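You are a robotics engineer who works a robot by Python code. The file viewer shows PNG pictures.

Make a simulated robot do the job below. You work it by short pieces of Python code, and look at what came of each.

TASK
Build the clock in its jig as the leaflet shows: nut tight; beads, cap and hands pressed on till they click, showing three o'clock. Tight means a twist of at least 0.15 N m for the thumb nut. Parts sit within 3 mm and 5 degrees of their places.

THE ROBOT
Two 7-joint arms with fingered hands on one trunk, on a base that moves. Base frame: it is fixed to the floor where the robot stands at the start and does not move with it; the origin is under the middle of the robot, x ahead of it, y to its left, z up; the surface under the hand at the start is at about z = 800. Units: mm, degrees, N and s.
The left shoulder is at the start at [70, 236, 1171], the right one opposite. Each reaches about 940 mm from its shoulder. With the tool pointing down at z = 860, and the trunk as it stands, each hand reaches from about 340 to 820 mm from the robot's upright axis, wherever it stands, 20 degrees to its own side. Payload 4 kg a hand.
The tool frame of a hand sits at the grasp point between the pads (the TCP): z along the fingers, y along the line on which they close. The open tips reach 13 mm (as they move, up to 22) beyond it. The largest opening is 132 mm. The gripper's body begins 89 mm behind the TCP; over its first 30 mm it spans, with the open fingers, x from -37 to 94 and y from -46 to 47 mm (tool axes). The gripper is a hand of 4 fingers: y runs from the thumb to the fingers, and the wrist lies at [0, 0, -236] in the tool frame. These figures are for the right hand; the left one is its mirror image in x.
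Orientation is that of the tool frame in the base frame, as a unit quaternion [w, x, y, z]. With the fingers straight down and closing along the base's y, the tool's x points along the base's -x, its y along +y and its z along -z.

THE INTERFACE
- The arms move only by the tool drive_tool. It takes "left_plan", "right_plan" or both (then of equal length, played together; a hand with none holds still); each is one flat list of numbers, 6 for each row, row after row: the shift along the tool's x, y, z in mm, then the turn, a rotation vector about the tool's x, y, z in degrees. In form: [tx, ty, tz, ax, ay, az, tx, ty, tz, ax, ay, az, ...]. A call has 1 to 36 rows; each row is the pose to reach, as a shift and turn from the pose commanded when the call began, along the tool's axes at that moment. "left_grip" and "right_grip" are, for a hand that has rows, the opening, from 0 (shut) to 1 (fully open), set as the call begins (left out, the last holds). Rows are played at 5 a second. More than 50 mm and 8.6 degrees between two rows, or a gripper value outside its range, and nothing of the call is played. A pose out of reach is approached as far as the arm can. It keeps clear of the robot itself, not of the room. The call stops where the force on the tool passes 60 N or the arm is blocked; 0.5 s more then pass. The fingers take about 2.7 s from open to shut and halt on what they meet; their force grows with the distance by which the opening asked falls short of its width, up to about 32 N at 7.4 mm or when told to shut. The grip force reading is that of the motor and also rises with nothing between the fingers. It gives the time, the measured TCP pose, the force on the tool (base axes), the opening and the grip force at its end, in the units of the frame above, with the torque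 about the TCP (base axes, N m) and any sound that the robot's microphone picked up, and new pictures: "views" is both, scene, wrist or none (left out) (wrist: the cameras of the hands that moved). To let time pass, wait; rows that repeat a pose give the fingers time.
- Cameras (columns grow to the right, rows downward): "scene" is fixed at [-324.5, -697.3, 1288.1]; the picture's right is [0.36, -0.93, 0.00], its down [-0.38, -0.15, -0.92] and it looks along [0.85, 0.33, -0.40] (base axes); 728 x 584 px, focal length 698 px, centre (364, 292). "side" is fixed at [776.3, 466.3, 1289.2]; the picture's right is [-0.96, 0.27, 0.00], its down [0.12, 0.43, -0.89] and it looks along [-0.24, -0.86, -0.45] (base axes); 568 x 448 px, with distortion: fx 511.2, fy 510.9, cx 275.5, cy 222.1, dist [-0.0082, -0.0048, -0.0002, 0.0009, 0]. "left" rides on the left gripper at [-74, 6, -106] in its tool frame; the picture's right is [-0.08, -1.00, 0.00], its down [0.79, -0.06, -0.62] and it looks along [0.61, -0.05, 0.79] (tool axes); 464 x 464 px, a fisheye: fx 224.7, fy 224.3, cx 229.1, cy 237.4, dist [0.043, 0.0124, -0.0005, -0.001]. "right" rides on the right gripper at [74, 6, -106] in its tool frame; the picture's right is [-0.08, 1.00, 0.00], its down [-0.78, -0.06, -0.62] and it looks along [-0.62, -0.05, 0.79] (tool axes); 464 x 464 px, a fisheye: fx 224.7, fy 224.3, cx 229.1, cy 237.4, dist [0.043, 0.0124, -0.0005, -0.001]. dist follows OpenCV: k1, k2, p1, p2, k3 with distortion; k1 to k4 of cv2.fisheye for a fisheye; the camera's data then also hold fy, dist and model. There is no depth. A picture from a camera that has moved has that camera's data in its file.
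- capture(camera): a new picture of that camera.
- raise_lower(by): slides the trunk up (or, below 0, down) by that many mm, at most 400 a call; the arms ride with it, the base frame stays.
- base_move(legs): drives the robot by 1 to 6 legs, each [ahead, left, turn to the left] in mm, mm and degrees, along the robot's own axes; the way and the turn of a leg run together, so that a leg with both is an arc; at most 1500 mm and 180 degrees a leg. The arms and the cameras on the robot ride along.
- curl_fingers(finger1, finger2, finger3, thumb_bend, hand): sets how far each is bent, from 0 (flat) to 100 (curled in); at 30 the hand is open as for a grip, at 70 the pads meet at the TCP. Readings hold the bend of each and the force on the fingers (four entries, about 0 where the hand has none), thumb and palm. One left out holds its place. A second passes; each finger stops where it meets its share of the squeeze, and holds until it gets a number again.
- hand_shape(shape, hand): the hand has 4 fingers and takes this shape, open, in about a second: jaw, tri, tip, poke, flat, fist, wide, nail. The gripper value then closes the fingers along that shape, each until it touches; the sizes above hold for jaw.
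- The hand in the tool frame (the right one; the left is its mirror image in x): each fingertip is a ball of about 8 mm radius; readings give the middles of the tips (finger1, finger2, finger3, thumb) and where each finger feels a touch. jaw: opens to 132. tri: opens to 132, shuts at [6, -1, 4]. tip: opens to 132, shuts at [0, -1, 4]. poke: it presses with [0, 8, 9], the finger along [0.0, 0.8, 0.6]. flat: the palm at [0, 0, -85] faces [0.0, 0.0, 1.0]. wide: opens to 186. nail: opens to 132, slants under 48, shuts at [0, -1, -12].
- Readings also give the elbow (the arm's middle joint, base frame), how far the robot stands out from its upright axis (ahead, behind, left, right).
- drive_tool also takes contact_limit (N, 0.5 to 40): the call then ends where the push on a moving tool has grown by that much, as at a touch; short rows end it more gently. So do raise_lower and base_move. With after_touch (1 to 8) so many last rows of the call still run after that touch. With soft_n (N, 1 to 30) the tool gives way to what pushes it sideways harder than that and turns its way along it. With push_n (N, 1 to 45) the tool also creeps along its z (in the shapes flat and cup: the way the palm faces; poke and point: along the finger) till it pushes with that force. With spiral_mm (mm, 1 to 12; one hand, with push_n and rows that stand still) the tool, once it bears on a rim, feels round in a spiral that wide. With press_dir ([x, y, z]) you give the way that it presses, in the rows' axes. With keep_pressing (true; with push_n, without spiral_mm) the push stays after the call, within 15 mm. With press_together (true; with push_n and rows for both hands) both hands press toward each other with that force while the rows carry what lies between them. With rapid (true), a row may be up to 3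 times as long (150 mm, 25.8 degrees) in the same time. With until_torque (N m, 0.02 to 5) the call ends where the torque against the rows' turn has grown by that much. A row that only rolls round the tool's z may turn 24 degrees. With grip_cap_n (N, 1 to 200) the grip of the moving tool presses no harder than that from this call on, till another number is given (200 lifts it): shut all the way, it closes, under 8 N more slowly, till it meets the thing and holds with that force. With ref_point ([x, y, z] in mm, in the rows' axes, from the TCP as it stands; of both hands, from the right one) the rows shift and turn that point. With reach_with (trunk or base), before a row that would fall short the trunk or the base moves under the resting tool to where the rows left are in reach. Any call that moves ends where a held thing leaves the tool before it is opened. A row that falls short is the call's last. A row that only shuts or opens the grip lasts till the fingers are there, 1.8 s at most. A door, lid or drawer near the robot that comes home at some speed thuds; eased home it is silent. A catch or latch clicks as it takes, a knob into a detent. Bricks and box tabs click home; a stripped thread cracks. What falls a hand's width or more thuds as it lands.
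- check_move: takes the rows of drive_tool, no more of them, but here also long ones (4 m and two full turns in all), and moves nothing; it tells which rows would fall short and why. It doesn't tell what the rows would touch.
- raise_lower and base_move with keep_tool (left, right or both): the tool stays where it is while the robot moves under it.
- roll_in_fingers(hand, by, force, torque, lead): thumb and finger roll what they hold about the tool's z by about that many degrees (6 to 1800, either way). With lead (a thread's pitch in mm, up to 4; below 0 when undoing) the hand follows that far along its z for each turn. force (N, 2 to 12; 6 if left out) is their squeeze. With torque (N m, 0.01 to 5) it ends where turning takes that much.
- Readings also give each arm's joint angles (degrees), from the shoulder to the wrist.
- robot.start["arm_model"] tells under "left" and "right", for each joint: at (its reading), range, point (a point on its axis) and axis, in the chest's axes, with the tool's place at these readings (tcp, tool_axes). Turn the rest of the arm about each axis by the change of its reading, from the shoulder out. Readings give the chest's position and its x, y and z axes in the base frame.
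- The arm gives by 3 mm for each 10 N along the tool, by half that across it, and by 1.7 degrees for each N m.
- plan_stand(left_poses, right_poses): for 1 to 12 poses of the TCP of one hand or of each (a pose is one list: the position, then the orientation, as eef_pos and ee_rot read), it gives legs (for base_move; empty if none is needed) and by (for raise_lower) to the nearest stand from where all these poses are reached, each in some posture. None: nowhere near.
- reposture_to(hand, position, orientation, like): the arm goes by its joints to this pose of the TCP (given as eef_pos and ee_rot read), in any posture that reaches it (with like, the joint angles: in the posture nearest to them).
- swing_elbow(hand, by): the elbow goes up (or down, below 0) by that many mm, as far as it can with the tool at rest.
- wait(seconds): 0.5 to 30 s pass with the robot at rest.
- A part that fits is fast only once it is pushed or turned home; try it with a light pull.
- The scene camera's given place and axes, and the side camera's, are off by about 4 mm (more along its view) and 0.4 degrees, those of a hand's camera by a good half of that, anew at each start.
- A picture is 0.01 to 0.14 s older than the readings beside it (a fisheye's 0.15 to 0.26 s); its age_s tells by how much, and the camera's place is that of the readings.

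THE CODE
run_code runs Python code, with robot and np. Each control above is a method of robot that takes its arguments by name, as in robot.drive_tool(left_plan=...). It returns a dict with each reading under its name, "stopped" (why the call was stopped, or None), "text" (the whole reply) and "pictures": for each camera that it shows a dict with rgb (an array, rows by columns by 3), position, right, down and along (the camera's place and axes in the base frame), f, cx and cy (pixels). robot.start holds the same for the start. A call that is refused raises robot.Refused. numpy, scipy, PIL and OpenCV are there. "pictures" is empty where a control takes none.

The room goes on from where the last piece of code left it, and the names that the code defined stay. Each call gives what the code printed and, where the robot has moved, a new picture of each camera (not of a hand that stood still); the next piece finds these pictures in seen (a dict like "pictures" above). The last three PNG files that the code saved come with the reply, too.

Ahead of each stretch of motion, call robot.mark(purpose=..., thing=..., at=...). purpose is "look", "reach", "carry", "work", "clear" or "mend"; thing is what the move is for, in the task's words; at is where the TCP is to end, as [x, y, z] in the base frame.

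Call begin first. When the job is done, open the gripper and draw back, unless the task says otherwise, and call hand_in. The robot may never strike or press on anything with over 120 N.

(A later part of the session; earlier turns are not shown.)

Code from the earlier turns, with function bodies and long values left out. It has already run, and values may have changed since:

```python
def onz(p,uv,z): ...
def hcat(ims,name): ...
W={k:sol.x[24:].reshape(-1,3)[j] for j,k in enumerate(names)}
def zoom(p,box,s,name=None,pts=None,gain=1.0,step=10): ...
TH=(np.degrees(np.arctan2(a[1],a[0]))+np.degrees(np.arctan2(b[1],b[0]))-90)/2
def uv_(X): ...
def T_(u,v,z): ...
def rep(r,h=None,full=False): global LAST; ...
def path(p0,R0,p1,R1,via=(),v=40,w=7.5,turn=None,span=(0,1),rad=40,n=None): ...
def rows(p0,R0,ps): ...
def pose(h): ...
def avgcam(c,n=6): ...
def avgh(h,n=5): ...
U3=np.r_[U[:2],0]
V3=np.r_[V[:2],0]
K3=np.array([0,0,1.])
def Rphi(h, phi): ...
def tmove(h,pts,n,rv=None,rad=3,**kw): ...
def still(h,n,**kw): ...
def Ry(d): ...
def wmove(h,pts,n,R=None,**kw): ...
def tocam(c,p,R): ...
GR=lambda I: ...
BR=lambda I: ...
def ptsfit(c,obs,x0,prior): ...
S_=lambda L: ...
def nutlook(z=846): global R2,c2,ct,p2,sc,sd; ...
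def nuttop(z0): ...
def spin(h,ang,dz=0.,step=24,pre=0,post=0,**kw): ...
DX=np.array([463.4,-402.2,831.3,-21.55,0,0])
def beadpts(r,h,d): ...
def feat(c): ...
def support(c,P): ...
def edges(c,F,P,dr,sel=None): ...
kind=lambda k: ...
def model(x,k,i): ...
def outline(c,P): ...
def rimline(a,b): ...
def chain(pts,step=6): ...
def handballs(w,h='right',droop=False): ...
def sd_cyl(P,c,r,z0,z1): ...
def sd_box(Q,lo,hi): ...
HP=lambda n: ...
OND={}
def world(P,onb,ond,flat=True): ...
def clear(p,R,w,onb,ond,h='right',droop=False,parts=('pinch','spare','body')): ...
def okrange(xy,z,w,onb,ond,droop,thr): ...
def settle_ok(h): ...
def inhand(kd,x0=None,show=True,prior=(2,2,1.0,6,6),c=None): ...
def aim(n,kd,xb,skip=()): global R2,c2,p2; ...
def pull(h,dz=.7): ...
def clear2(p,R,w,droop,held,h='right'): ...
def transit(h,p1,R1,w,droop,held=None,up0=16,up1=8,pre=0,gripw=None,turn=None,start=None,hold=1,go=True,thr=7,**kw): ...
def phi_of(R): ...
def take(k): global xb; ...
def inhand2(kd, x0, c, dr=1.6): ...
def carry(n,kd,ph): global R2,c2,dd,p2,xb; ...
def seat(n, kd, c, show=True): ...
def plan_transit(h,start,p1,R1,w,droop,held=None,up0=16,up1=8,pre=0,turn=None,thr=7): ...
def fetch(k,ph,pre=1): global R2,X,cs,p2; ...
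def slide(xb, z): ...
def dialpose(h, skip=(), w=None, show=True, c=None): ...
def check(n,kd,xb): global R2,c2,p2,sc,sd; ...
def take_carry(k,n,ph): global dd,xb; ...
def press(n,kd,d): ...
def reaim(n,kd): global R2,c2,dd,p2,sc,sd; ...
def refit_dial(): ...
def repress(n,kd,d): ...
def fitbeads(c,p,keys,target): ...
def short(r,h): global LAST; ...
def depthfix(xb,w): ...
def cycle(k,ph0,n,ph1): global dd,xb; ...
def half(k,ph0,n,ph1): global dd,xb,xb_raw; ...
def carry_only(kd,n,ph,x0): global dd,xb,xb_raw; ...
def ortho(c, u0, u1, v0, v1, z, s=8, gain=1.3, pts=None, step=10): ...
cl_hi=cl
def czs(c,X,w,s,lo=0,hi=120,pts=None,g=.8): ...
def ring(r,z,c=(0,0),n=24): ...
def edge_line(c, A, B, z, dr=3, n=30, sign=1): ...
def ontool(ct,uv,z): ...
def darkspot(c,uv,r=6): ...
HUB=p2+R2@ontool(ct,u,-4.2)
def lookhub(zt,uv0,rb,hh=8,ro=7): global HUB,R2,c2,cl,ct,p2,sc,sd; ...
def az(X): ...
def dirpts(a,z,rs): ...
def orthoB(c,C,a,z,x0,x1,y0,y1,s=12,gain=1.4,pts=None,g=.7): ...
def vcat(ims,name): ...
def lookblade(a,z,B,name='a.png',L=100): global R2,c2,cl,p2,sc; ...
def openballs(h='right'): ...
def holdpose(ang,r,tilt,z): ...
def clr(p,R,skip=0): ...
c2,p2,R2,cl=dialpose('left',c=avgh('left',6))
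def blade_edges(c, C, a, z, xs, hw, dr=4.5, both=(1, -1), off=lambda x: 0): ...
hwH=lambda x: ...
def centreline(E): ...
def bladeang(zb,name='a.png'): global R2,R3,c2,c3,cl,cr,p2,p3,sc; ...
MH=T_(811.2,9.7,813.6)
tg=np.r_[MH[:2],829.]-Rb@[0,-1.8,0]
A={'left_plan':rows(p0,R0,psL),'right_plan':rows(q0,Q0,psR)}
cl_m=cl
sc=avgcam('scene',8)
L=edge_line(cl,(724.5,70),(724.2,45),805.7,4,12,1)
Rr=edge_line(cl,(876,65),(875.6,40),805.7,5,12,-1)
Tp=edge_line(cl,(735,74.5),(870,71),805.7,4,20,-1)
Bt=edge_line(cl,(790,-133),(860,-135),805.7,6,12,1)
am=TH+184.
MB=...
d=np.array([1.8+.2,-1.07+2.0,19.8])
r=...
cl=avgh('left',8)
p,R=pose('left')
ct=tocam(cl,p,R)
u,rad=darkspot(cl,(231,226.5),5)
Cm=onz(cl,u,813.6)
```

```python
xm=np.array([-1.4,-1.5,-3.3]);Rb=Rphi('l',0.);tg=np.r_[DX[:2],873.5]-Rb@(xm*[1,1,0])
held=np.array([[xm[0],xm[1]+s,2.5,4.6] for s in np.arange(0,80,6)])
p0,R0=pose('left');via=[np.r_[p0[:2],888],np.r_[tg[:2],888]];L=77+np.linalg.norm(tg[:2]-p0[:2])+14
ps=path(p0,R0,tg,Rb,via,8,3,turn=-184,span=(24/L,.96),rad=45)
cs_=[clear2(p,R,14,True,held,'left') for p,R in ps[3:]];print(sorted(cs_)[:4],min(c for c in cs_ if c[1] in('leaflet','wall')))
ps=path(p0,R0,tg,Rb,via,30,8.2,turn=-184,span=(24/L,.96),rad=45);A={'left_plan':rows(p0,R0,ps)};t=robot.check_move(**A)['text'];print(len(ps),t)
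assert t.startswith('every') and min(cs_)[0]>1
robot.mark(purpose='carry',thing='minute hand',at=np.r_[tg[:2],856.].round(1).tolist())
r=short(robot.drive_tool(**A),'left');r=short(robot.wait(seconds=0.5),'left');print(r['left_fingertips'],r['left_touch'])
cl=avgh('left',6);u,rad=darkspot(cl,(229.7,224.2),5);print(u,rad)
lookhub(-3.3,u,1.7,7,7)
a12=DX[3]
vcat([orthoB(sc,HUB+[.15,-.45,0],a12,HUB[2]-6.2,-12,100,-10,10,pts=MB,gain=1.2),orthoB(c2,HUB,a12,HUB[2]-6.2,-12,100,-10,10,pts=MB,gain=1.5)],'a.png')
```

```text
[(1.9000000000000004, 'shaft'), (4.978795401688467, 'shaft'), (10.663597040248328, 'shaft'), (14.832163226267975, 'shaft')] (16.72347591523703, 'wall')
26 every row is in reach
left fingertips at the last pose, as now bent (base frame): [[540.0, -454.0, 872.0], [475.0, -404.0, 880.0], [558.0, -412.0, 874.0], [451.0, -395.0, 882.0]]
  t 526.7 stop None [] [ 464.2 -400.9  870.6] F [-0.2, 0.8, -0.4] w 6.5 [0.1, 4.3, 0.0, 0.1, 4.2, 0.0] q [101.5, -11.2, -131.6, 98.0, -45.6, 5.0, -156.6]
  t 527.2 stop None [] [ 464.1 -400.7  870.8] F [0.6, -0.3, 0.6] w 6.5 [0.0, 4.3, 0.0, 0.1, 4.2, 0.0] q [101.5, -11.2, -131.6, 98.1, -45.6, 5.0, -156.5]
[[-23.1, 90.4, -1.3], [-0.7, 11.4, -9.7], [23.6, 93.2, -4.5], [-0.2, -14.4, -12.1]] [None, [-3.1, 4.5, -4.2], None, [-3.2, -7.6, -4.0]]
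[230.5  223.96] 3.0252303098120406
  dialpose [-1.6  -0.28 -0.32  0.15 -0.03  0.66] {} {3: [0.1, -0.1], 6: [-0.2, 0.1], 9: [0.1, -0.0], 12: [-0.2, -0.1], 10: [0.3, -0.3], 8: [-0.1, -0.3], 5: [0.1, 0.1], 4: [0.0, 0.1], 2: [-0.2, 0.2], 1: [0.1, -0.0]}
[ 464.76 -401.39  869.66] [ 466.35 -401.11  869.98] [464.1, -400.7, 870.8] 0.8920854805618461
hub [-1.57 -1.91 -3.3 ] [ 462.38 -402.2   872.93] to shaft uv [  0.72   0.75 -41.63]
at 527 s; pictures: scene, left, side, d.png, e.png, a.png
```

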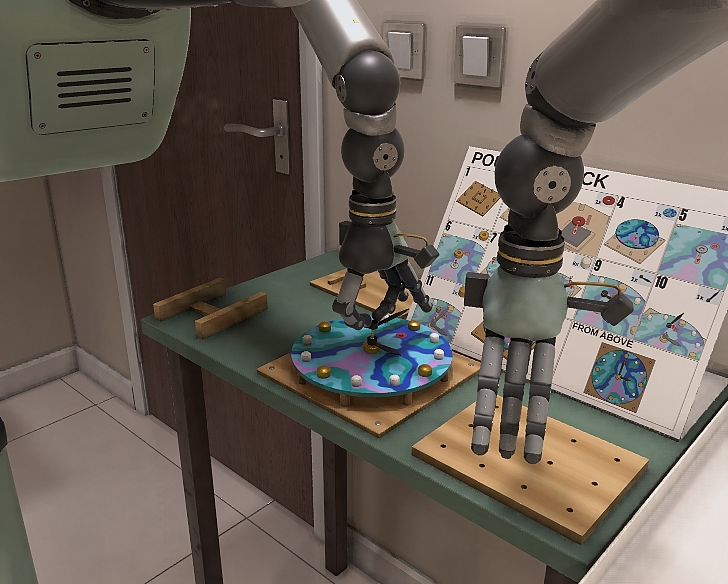

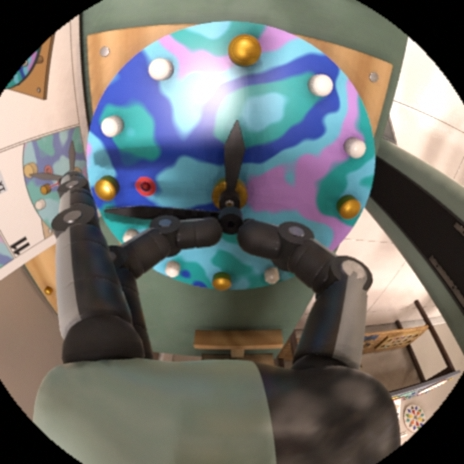

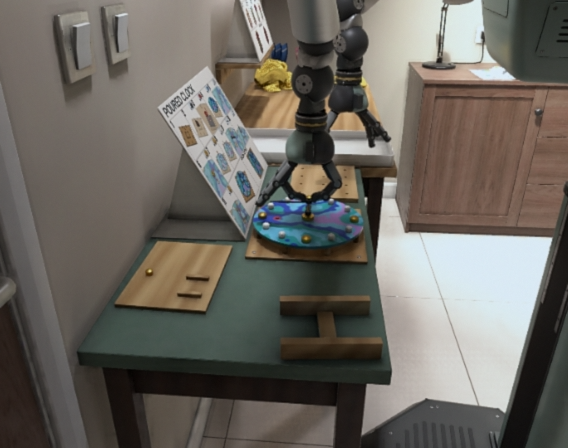

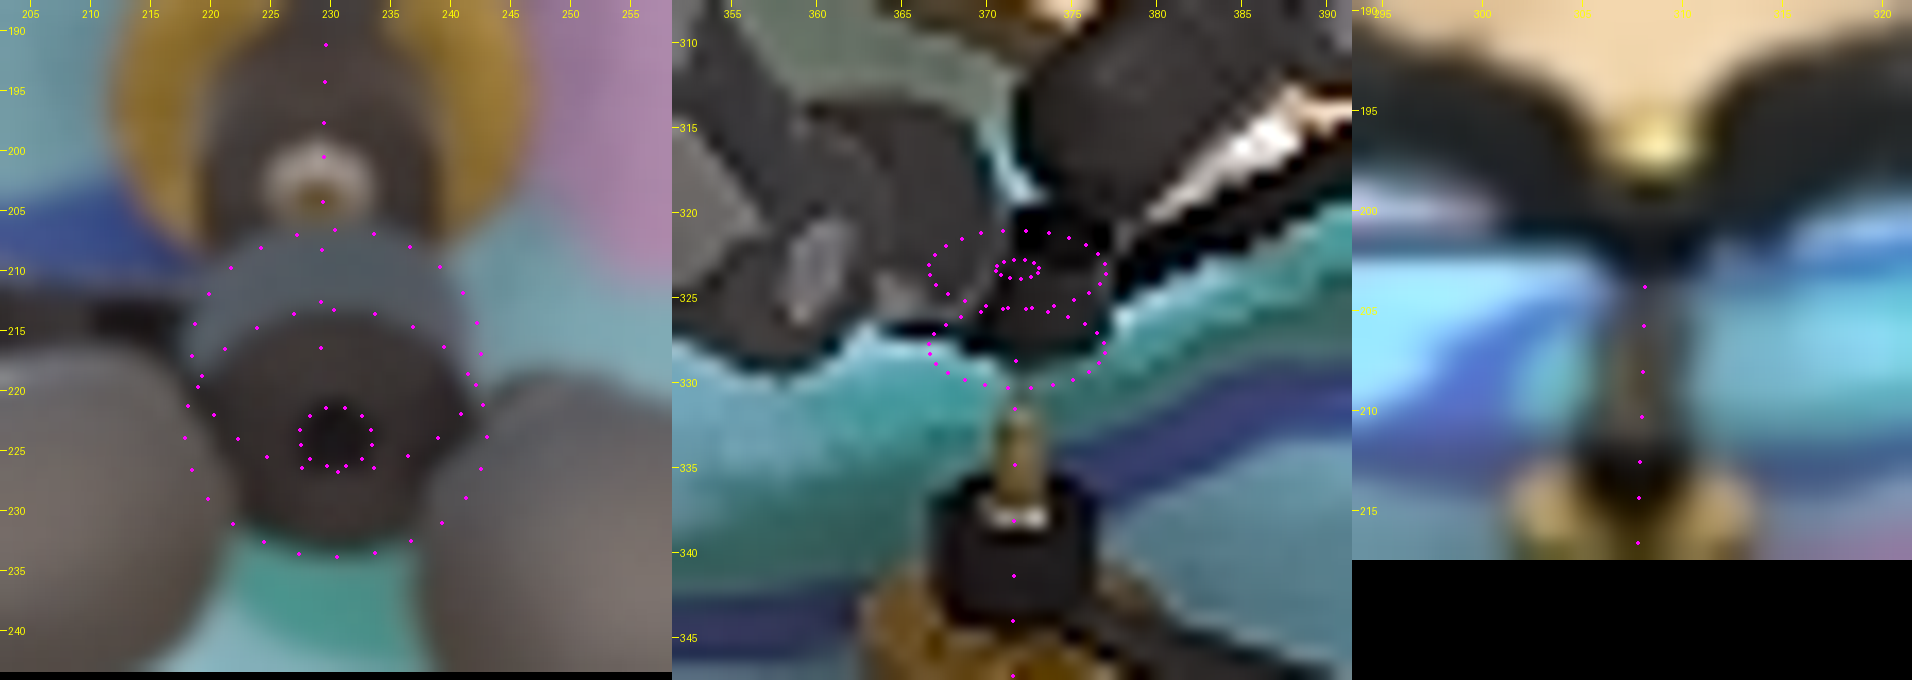

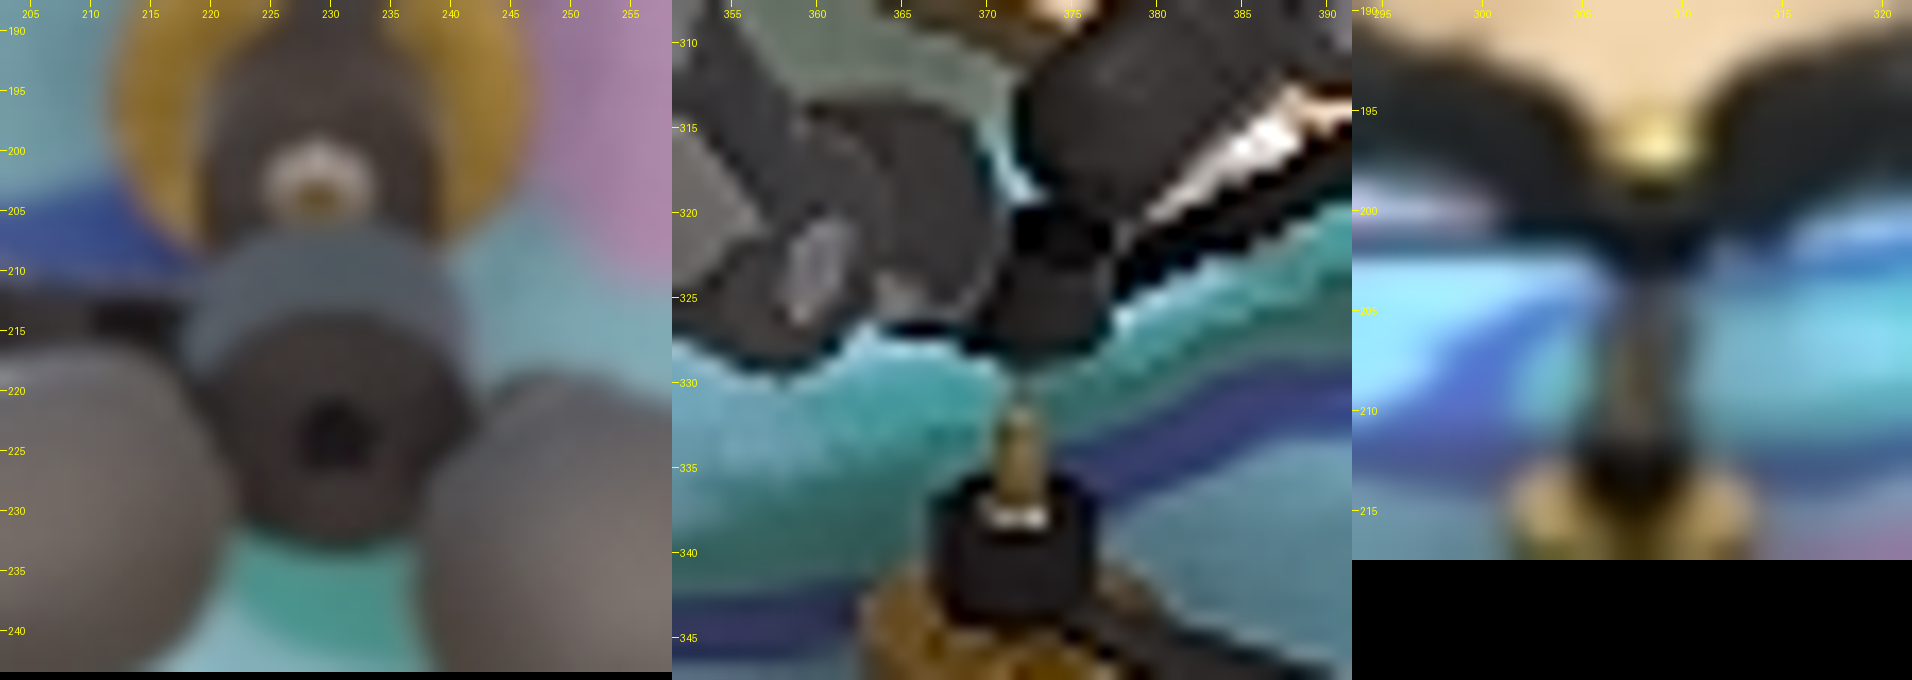

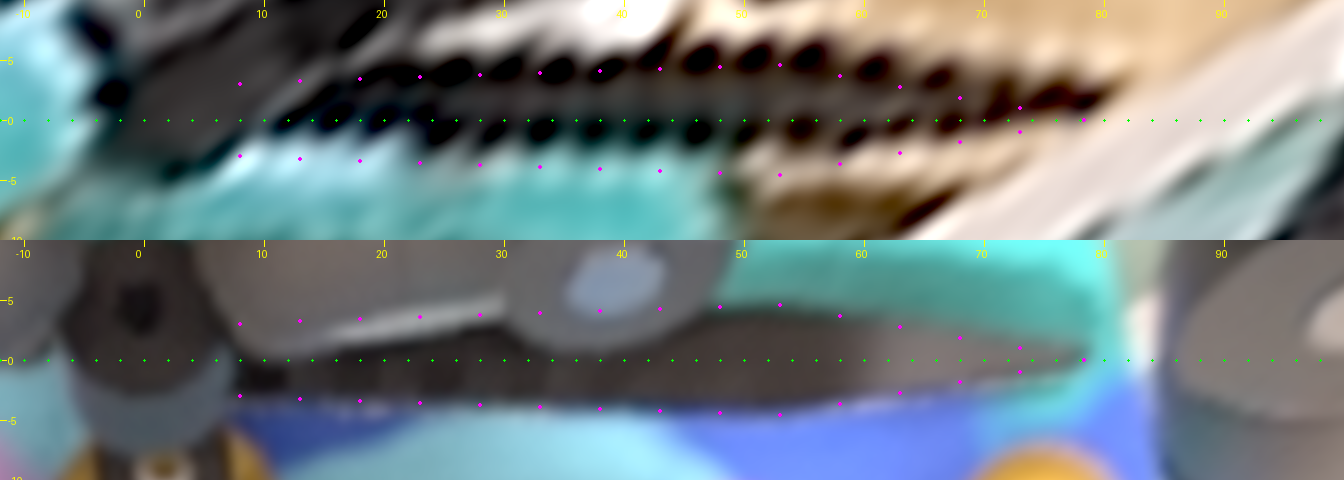

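```python
robot.mark(purpose='carry',thing='minute hand',at=np.r_[tg[:2],856.].round(1).tolist())
d=.7*U3+1.1*V3-1.0*K3
r=wmove('left',[d],3,R=R2,contact_limit=2);r=short(robot.wait(seconds=0.5),'left')
cl=avgh('left',6);u,rad=darkspot(cl,(230.3,224.),5);print(u,rad)
lookhub(-3.3,u,1.7,7,7)
```

```text
t 528.2 stopped None ["left joints allow a turn about the tool's z of: [20.0, -340.0]"]
  left [ 466.2 -399.9  869.4] psi 69.1 z [0.01, -0.0, -1.0] F [0.1, -0.2, -0.1] M [0.03, 0.01, 0.03] w 6.5 gf 4.0 ff [0.0, 4.3, 0.0, 0.1, 4.2, 0.1]
   tips [[-23.1, 90.4, -1.3], [-0.7, 11.4, -9.7], [23.6, 93.2, -4.5], [-0.2, -14.4, -12.1]] [None, [-2.8, 4.8, -4.1], None, [-3.1, -8.8, -3.6]]
  t 528.7 stop None [] [ 466.1 -399.9  869.4] F [-0.6, 0.5, 0.2] w 6.5 [0.0, 4.3, 0.0, 0.1, 4.2, 0.0] q [101.3, -11.1, -131.8, 97.9, -45.5, 4.9, -156.7]
[230.56 223.89] 3.0447813694737658
  dialpose [-0.31 -0.63  0.07  0.19 -0.02  0.67] {} {3: [0.1, -0.1], 6: [-0.1, 0.1], 9: [0.1, -0.1], 12: [-0.5, -0.2], 10: [0.2, -0.3], 8: [-0.2, -0.3], 5: [0.2, 0.1], 4: [-0.0, 0.2], 2: [-0.2, 0.1], 1: [0.1, -0.0]}
[ 465.87 -400.81  868.18] [ 466.18 -400.18  868.11] [466.1, -399.9, 869.4] 0.9064726954557898
hub [-1.62 -1.94 -3.3 ] [ 463.45 -401.67  871.45] to shaft uv [ -0.08  -0.13 -40.15]
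at 529 s; pictures: scene, side, d.png, e.png
```

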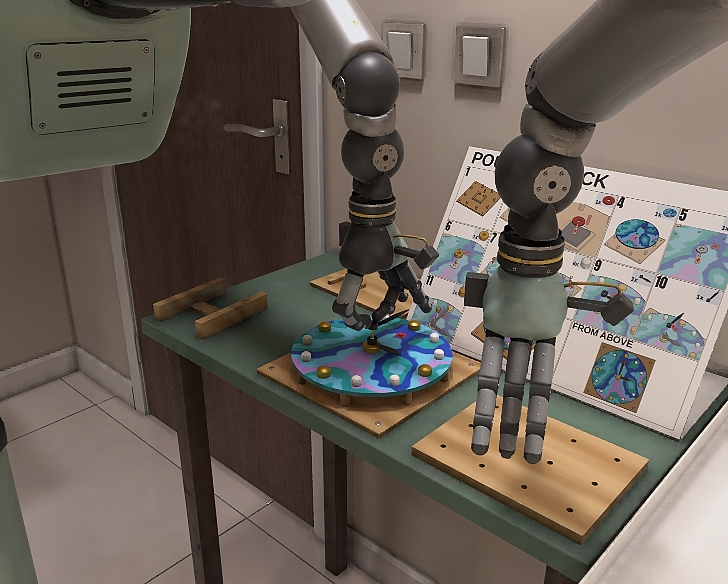

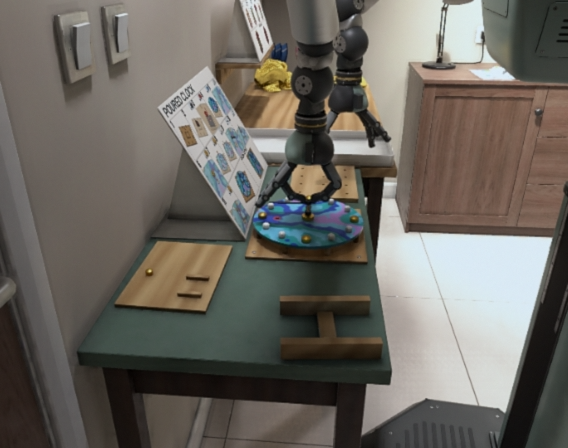

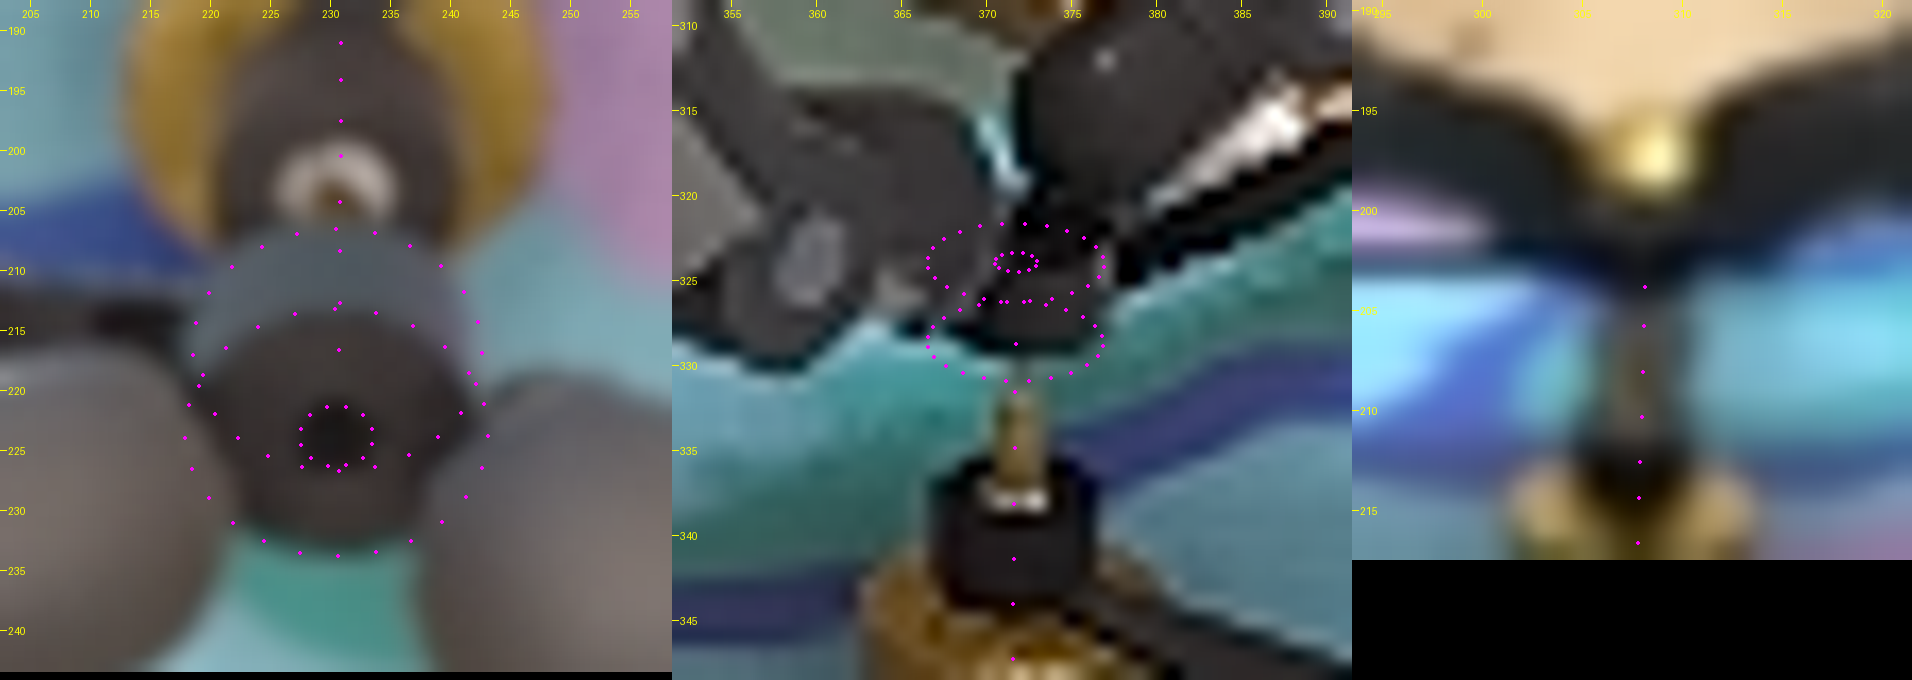

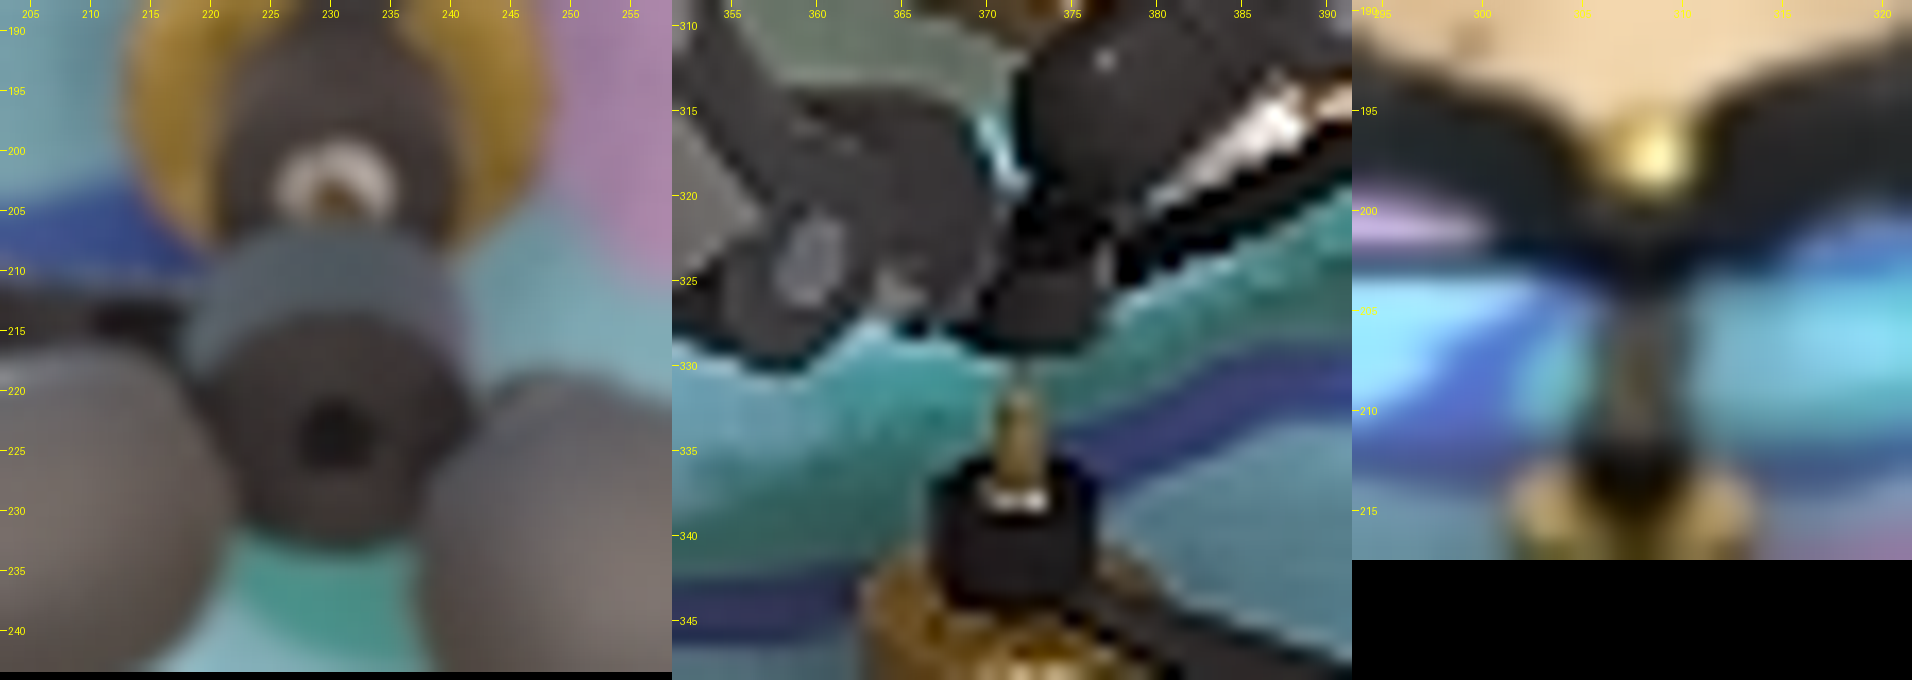

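```python
robot.mark(purpose='work',thing='minute hand',at=np.r_[tg[:2],856.].round(1).tolist())
d=.2*V3
r=wmove('left',[d+[0,0,-.6],d+[0,0,-16.5]],15,R=R2,rad=.3,contact_limit=3);snap='heard: snap' in r['text'];print(snap)
if snap:r=pull('left',1.0 if r['stopped'] else 2.)
else:r=short(robot.wait(seconds=0.5),'left')
cl=avgh('left',6);lookhub(-3.3,(230.4,224),1.7,7,7)
vcat([orthoB(sc,DX+[.15,-.45,0,0,0,0],a12,HUB[2]-5.2,-12,100,-10,10,pts=MB,gain=1.2),orthoB(c2,DX,a12,HUB[2]-5.2,-12,100,-10,10,pts=MB,gain=1.5)],'a.png')
```

```text
t 532.4 stopped stopped in row 15 (left hand): the force on the tool changed by as much as was asked; the commanded pose now lies on the row's line, as far along as the tool got ["left joints allow a turn about the tool's z of: [20.0, -350.0]", 'heard: snap', "stopped in row 15 (left hand): the force on the tool changed by as much as was asked; the commanded pose now lies on the row's line, as far along as the tool got"]
  left [ 466.6 -399.9  855.4] psi 69.1 z [0.01, -0.0, -1.0] F [0.1, 0.2, 0.4] M [0.0, 0.05, -0.01] w 6.9 gf 5.1 ff [0.1, 4.1, 0.1, 0.1, 4.5, 0.0]
   tips [[-23.5, 90.8, -3.6], [0.4, 11.1, -10.6], [23.4, 92.2, -2.8], [-0.2, -14.4, -12.1]] [None, [-3.0, 4.0, -4.2], None, [-2.7, -7.5, -4.3]]
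True
t 533.3 stopped None ["left joints allow a turn about the tool's z of: [20.0, -350.0]"]
  left [ 466.6 -400.   855.4] psi 69.1 z [0.01, -0.0, -1.0] F [0.5, 1.0, 0.5] M [0.0, 0.02, 0.02] w 6.9 gf 4.2 ff [0.0, 3.8, 0.1, 0.0, 4.5, 0.1]
   mean force [0.15, 0.91, 0.12] [None, [-2.3, 4.8, -3.7], None, [-2.8, -8.2, -4.1]]
  dialpose [-0.54  0.32 -0.95  0.09 -0.04  0.62] {} {3: [0.1, -0.0], 6: [-0.1, 0.0], 9: [-0.0, -0.1], 10: [0.1, -0.0], 8: [-0.1, -0.0], 5: [-0.0, 0.2], 4: [-0.0, 0.0], 2: [-0.3, 0.0], 1: [0.1, -0.1]}
[ 465.96 -400.3   853.76] [ 466.5  -400.62  854.71] [466.6, -400.0, 855.4] 0.9287719106578578
hub [-1.54 -1.86 -3.3 ] [ 463.65 -401.11  857.04] to shaft uv [ -0.06  -0.73 -25.74]
at 533 s; pictures: scene, left, side, d.png, e.png, a.png
```

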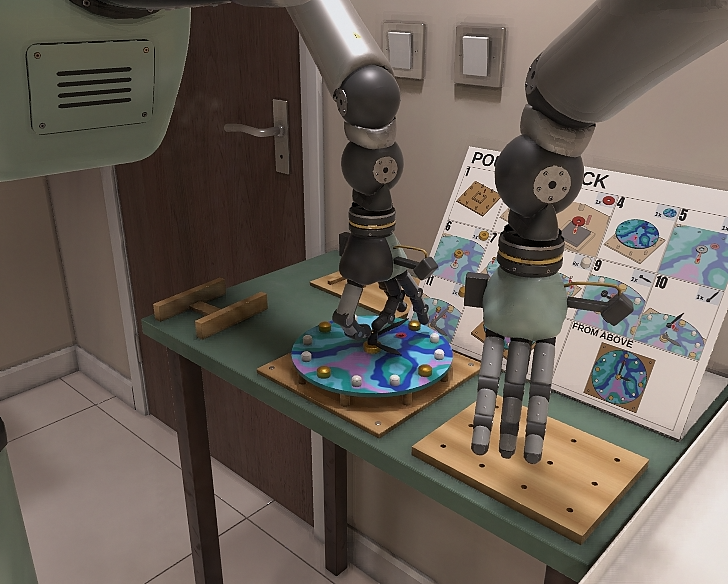

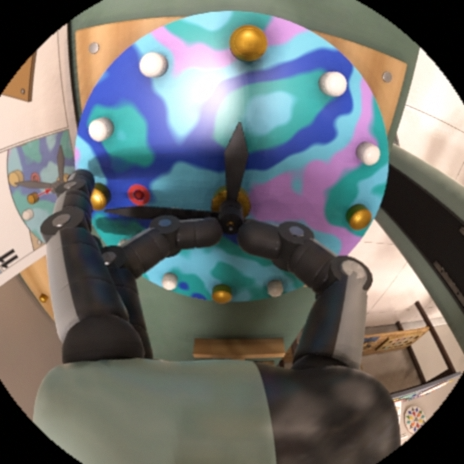

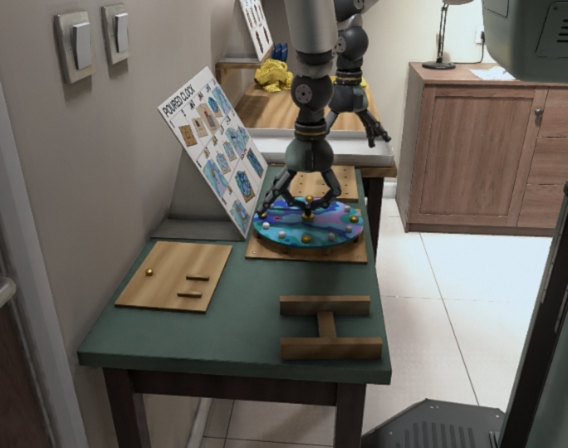

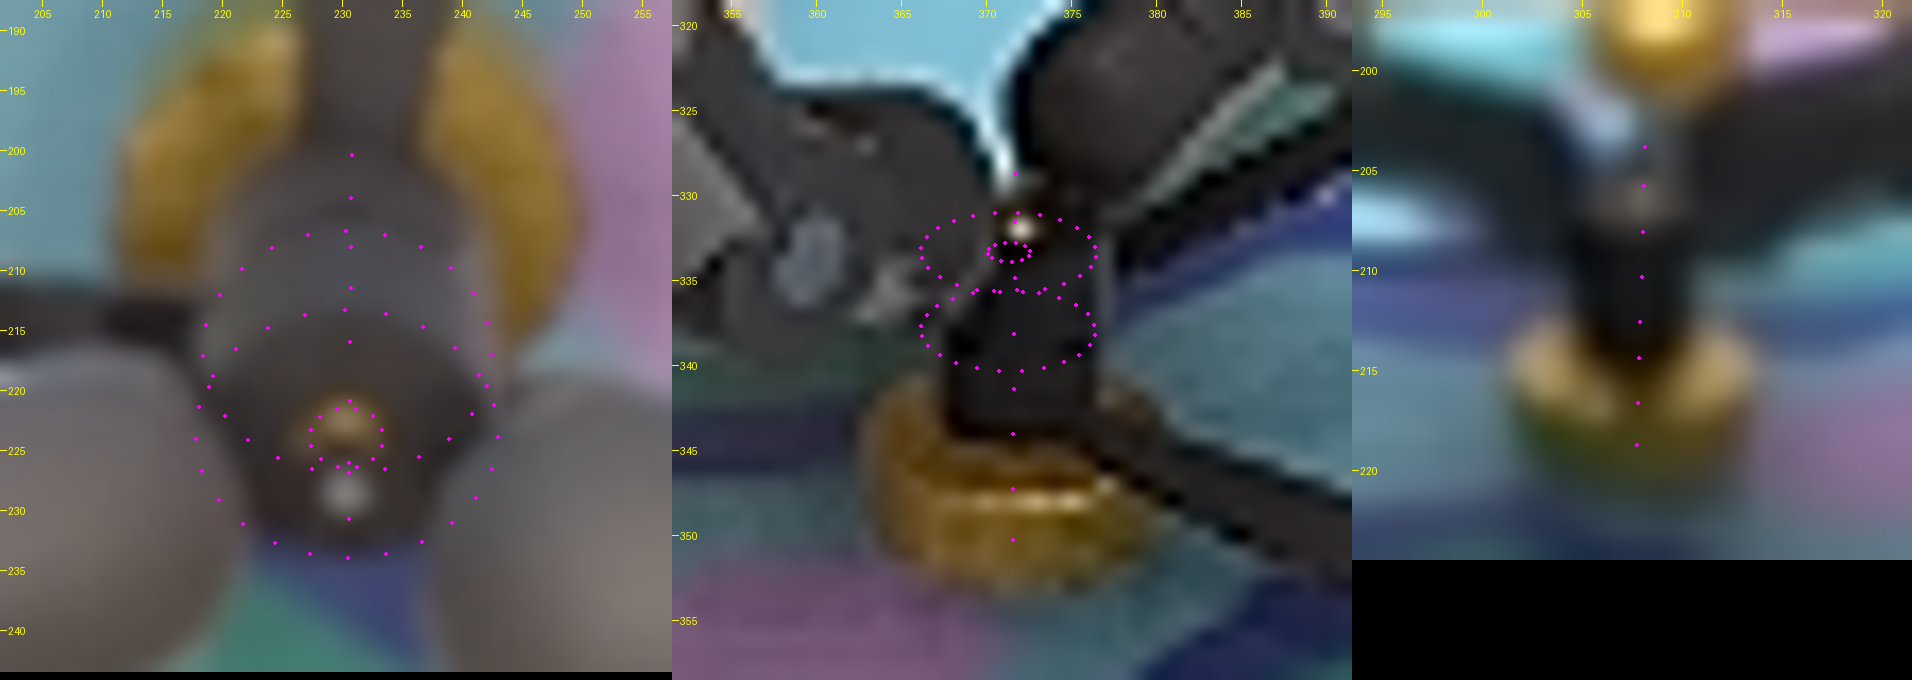

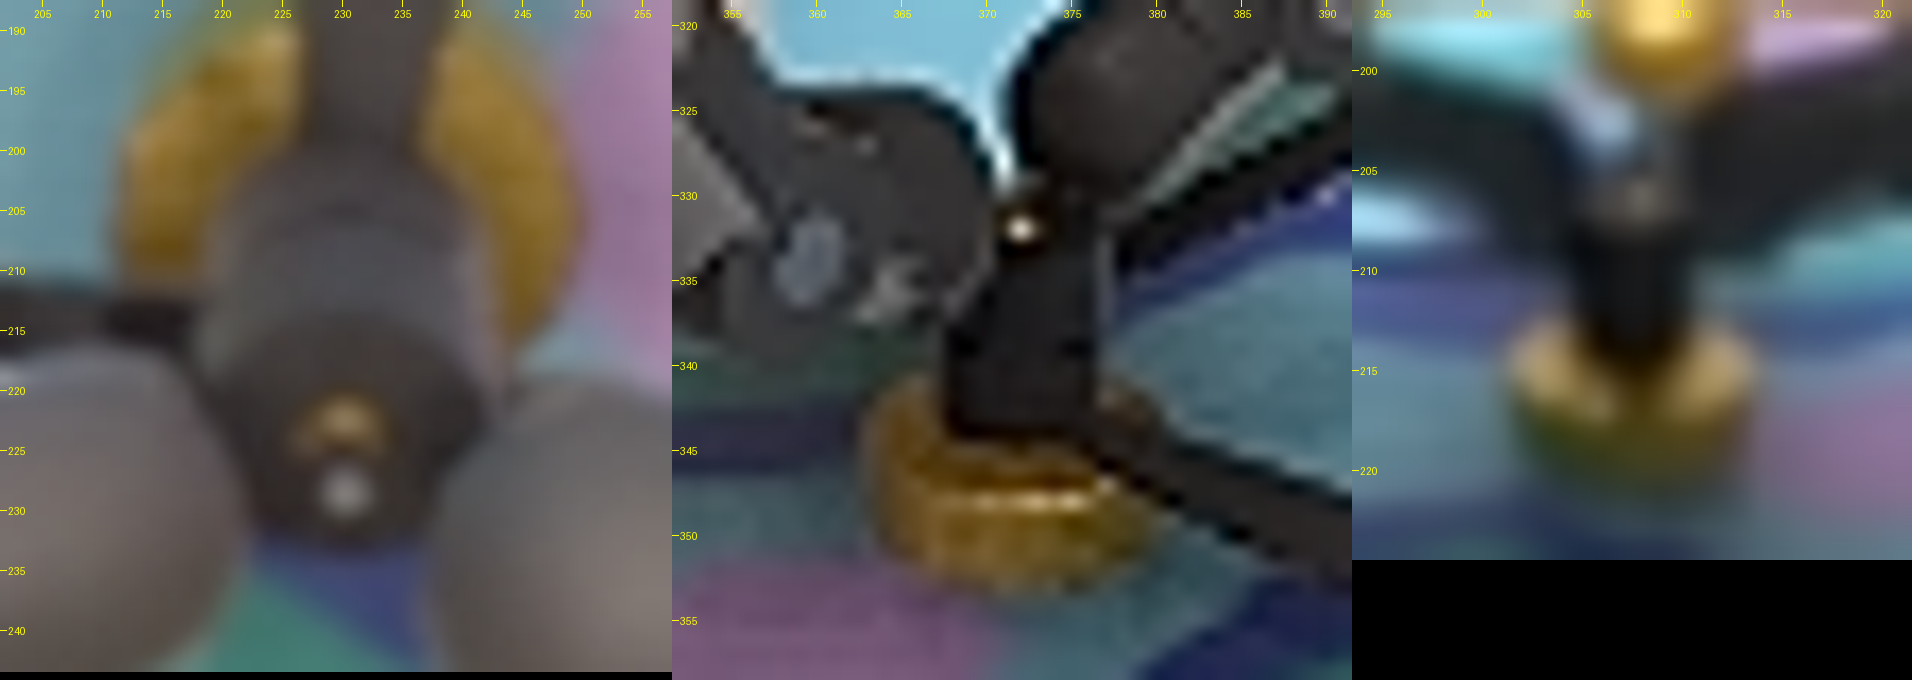

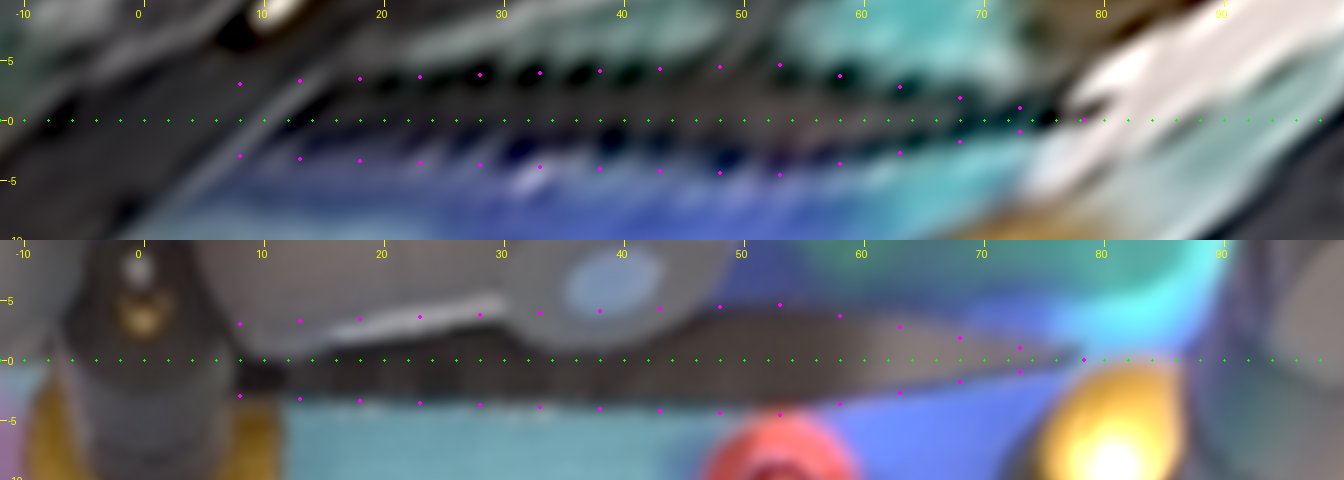

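```python
r=pull('left',.9);print(r['left_fingertips'])
sc=avgcam('scene',8)
vcat([orthoB(sc,DX+[.15,-.45,0,0,0,0],a12,851.9,-12,100,-10,10,pts=MB,gain=1.2)],'a.png')
for ph in range(200,330,10):
    Rb=Rphi('l',ph);X=np.r_[W['cap'][:2],811.]-Rb@[0,-2,0]
    print(ph,[clear(X,Rb,22,set(),OND,h='left',droop=False,parts=(part,)) for part in('pinch',)],min((float((d-B[:,3]).min()),k) for B in [np.concatenate(list(handballs(22,'left',True).values()))] for k,d in world(X+B[:,:3]@Rb.T,set(),{},flat=False).items()))
```

```text
t 534.6 stopped None ["left joints allow a turn about the tool's z of: [20.0, -350.0]"]
  left [ 465.2 -398.7  856.1] psi 69.1 z [0.01, -0.0, -1.0] F [-1.0, -0.3, -1.8] M [0.02, 0.01, -0.04] w 6.3 gf 4.0 ff [0.0, 3.6, 0.1, 0.0, 3.5, 0.1]
   mean force [-0.12, -0.06, -1.63] [None, [-2.9, 5.2, -3.4], None, [-3.3, -9.1, -3.5]]
[[-23.2, 83.0, 1.1], [0.6, 11.0, -10.1], [22.6, 91.6, -3.3], [-0.2, -14.4, -12.1]]
200 [(-13.0, 'pinch:wall')] (-13.04578581912699, 'wall')
210 [(-8.6, 'pinch:wall')] (-8.625752799038878, 'wall')
220 [(-2.6, 'pinch:wall')] (-2.6268951591112, 'wall')
230 [(4.8, 'pinch:wall')] (4.38330226392759, 'wall')
240 [(13.3, 'pinch:wall')] (-0.5013971460566609, 'wall')
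250 [(22.8, 'pinch:wall')] (-4.206048841473148, 'wall')
260 [(32.9, 'pinch:wall')] (-6.618088855200199, 'wall')
270 [(42.3, 'pinch:wall')] (-7.664228571972444, 'wall')
280 [(33.9, 'pinch:wall')] (-7.312681565867933, 'wall')
290 [(23.8, 'pinch:wall')] (-11.847253755918018, 'wall')
300 [(14.3, 'pinch:wall')] (-26.582812859014552, 'wall')
310 [(5.8, 'pinch:wall')] (-39.13316217110912, 'wall')
320 [(-1.6, 'pinch:wall')] (-49.11696567913657, 'wall')
at 535 s; pictures: scene, side, a.png
```

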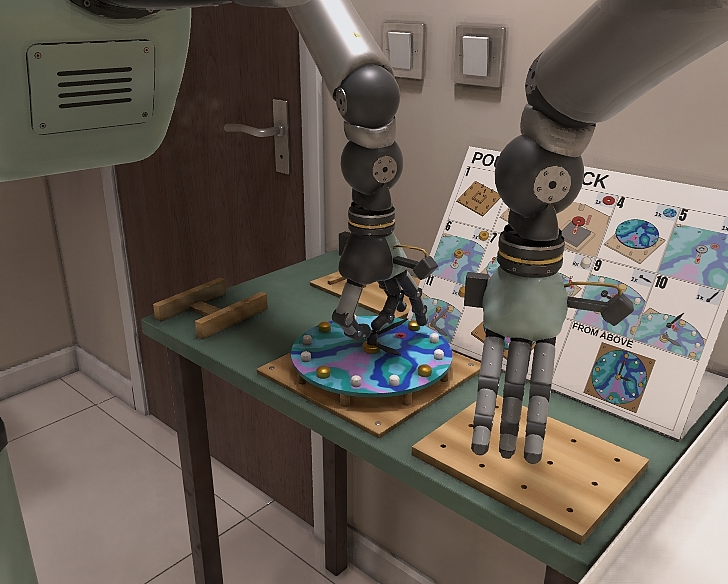

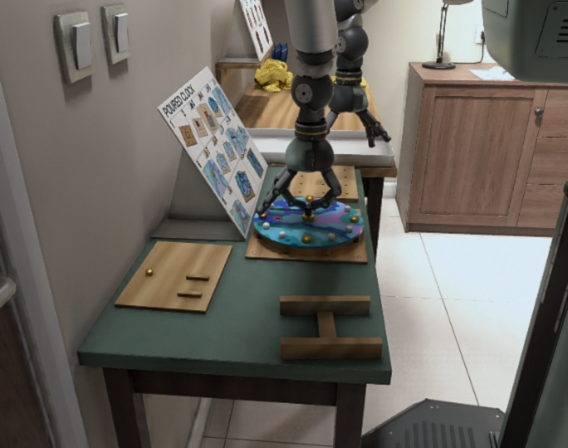

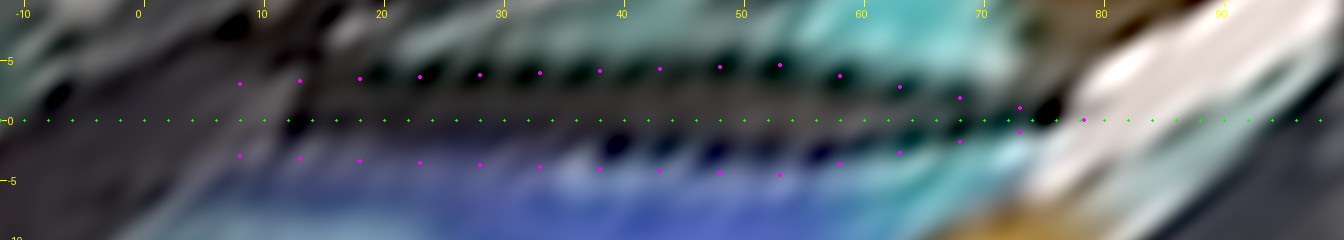

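```python
CP=T_(845.9,-17.3,814.5)
def wallclear(p,R,w=21,droop=True):
    o=[]
    for k,B in handballs(w,'left',droop).items():
        wd=world(p+B[:,:3]@R.T,set(),{},flat=False);o.append((k,)+min((round(float((d-B[:,3]).min()),1),kk) for kk,d in wd.items()))
    return o
for ph in(236,242,248,254):
    for tl in(6,9,-6):
        Rb=Rphi('l',ph)@Ry(tl);print(ph,tl,uv_(-Rb[:,2]).round(2),wallclear(CP-[0,0,3.3]-Rb@[0,-2,-1],Rb))
# wall position from the hover picture over the minute hand
ortho(cl_m,820,940,-120,120,800.5,4,gain=1.8).save('a.png')
hcat([czs(cl_hi,CP-[0,0,4],14,18,hi=255,pts=np.r_[ring(6.65,814.5,CP),ring(6.65,805.7,CP)]),czs(avgcam('scene',10),CP-[0,0,4],10,25,hi=255,pts=np.r_[ring(6.65,814.5,CP),ring(6.65,805.7,CP)]),czs(avgcam('side',10),CP-[0,0,4],10,25,hi=255,pts=np.r_[ring(6.65,814.5,CP),ring(6.65,805.7,CP)])],'b.png')
```

```text
236 6 [-0.09  0.06  0.99] [('pinch', 13.5, 'wall'), ('spare', 55.7, 'wall'), ('body', 10.6, 'wall')]
236 9 [-0.13  0.09  0.99] [('pinch', 15.5, 'wall'), ('spare', 59.8, 'wall'), ('body', 15.4, 'wall')]
236 -6 [ 0.09 -0.06  0.99] [('pinch', 5.6, 'wall'), ('spare', 39.4, 'wall'), ('body', -14.9, 'wall')]
242 6 [-0.09  0.05  0.99] [('pinch', 19.2, 'wall'), ('spare', 51.4, 'wall'), ('body', 8.5, 'wall')]
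242 9 [-0.14  0.07  0.99] [('pinch', 21.3, 'wall'), ('spare', 55.8, 'wall'), ('body', 13.7, 'wall')]
242 -6 [ 0.09 -0.05  0.99] [('pinch', 10.7, 'wall'), ('spare', 34.0, 'wall'), ('body', -16.7, 'wall')]
248 6 [-0.1   0.04  0.99] [('pinch', 25.1, 'wall'), ('spare', 47.0, 'wall'), ('body', 6.8, 'wall')]
248 9 [-0.15  0.06  0.99] [('pinch', 27.3, 'wall'), ('spare', 51.7, 'wall'), ('body', 12.2, 'wall')]
248 -6 [ 0.1  -0.04  0.99] [('pinch', 16.2, 'wall'), ('spare', 28.8, 'wall'), ('body', -18.3, 'wall')]
254 6 [-0.1   0.03  0.99] [('pinch', 31.2, 'wall'), ('spare', 42.6, 'wall'), ('body', 5.4, 'wall')]
254 9 [-0.15  0.04  0.99] [('pinch', 33.5, 'wall'), ('spare', 44.5, 'wall'), ('body', 11.1, 'wall')]
254 -6 [ 0.1  -0.03  0.99] [('pinch', 21.9, 'wall'), ('spare', 23.7, 'wall'), ('body', -19.5, 'wall')]
at 535 s; pictures: a.png, b.png
```

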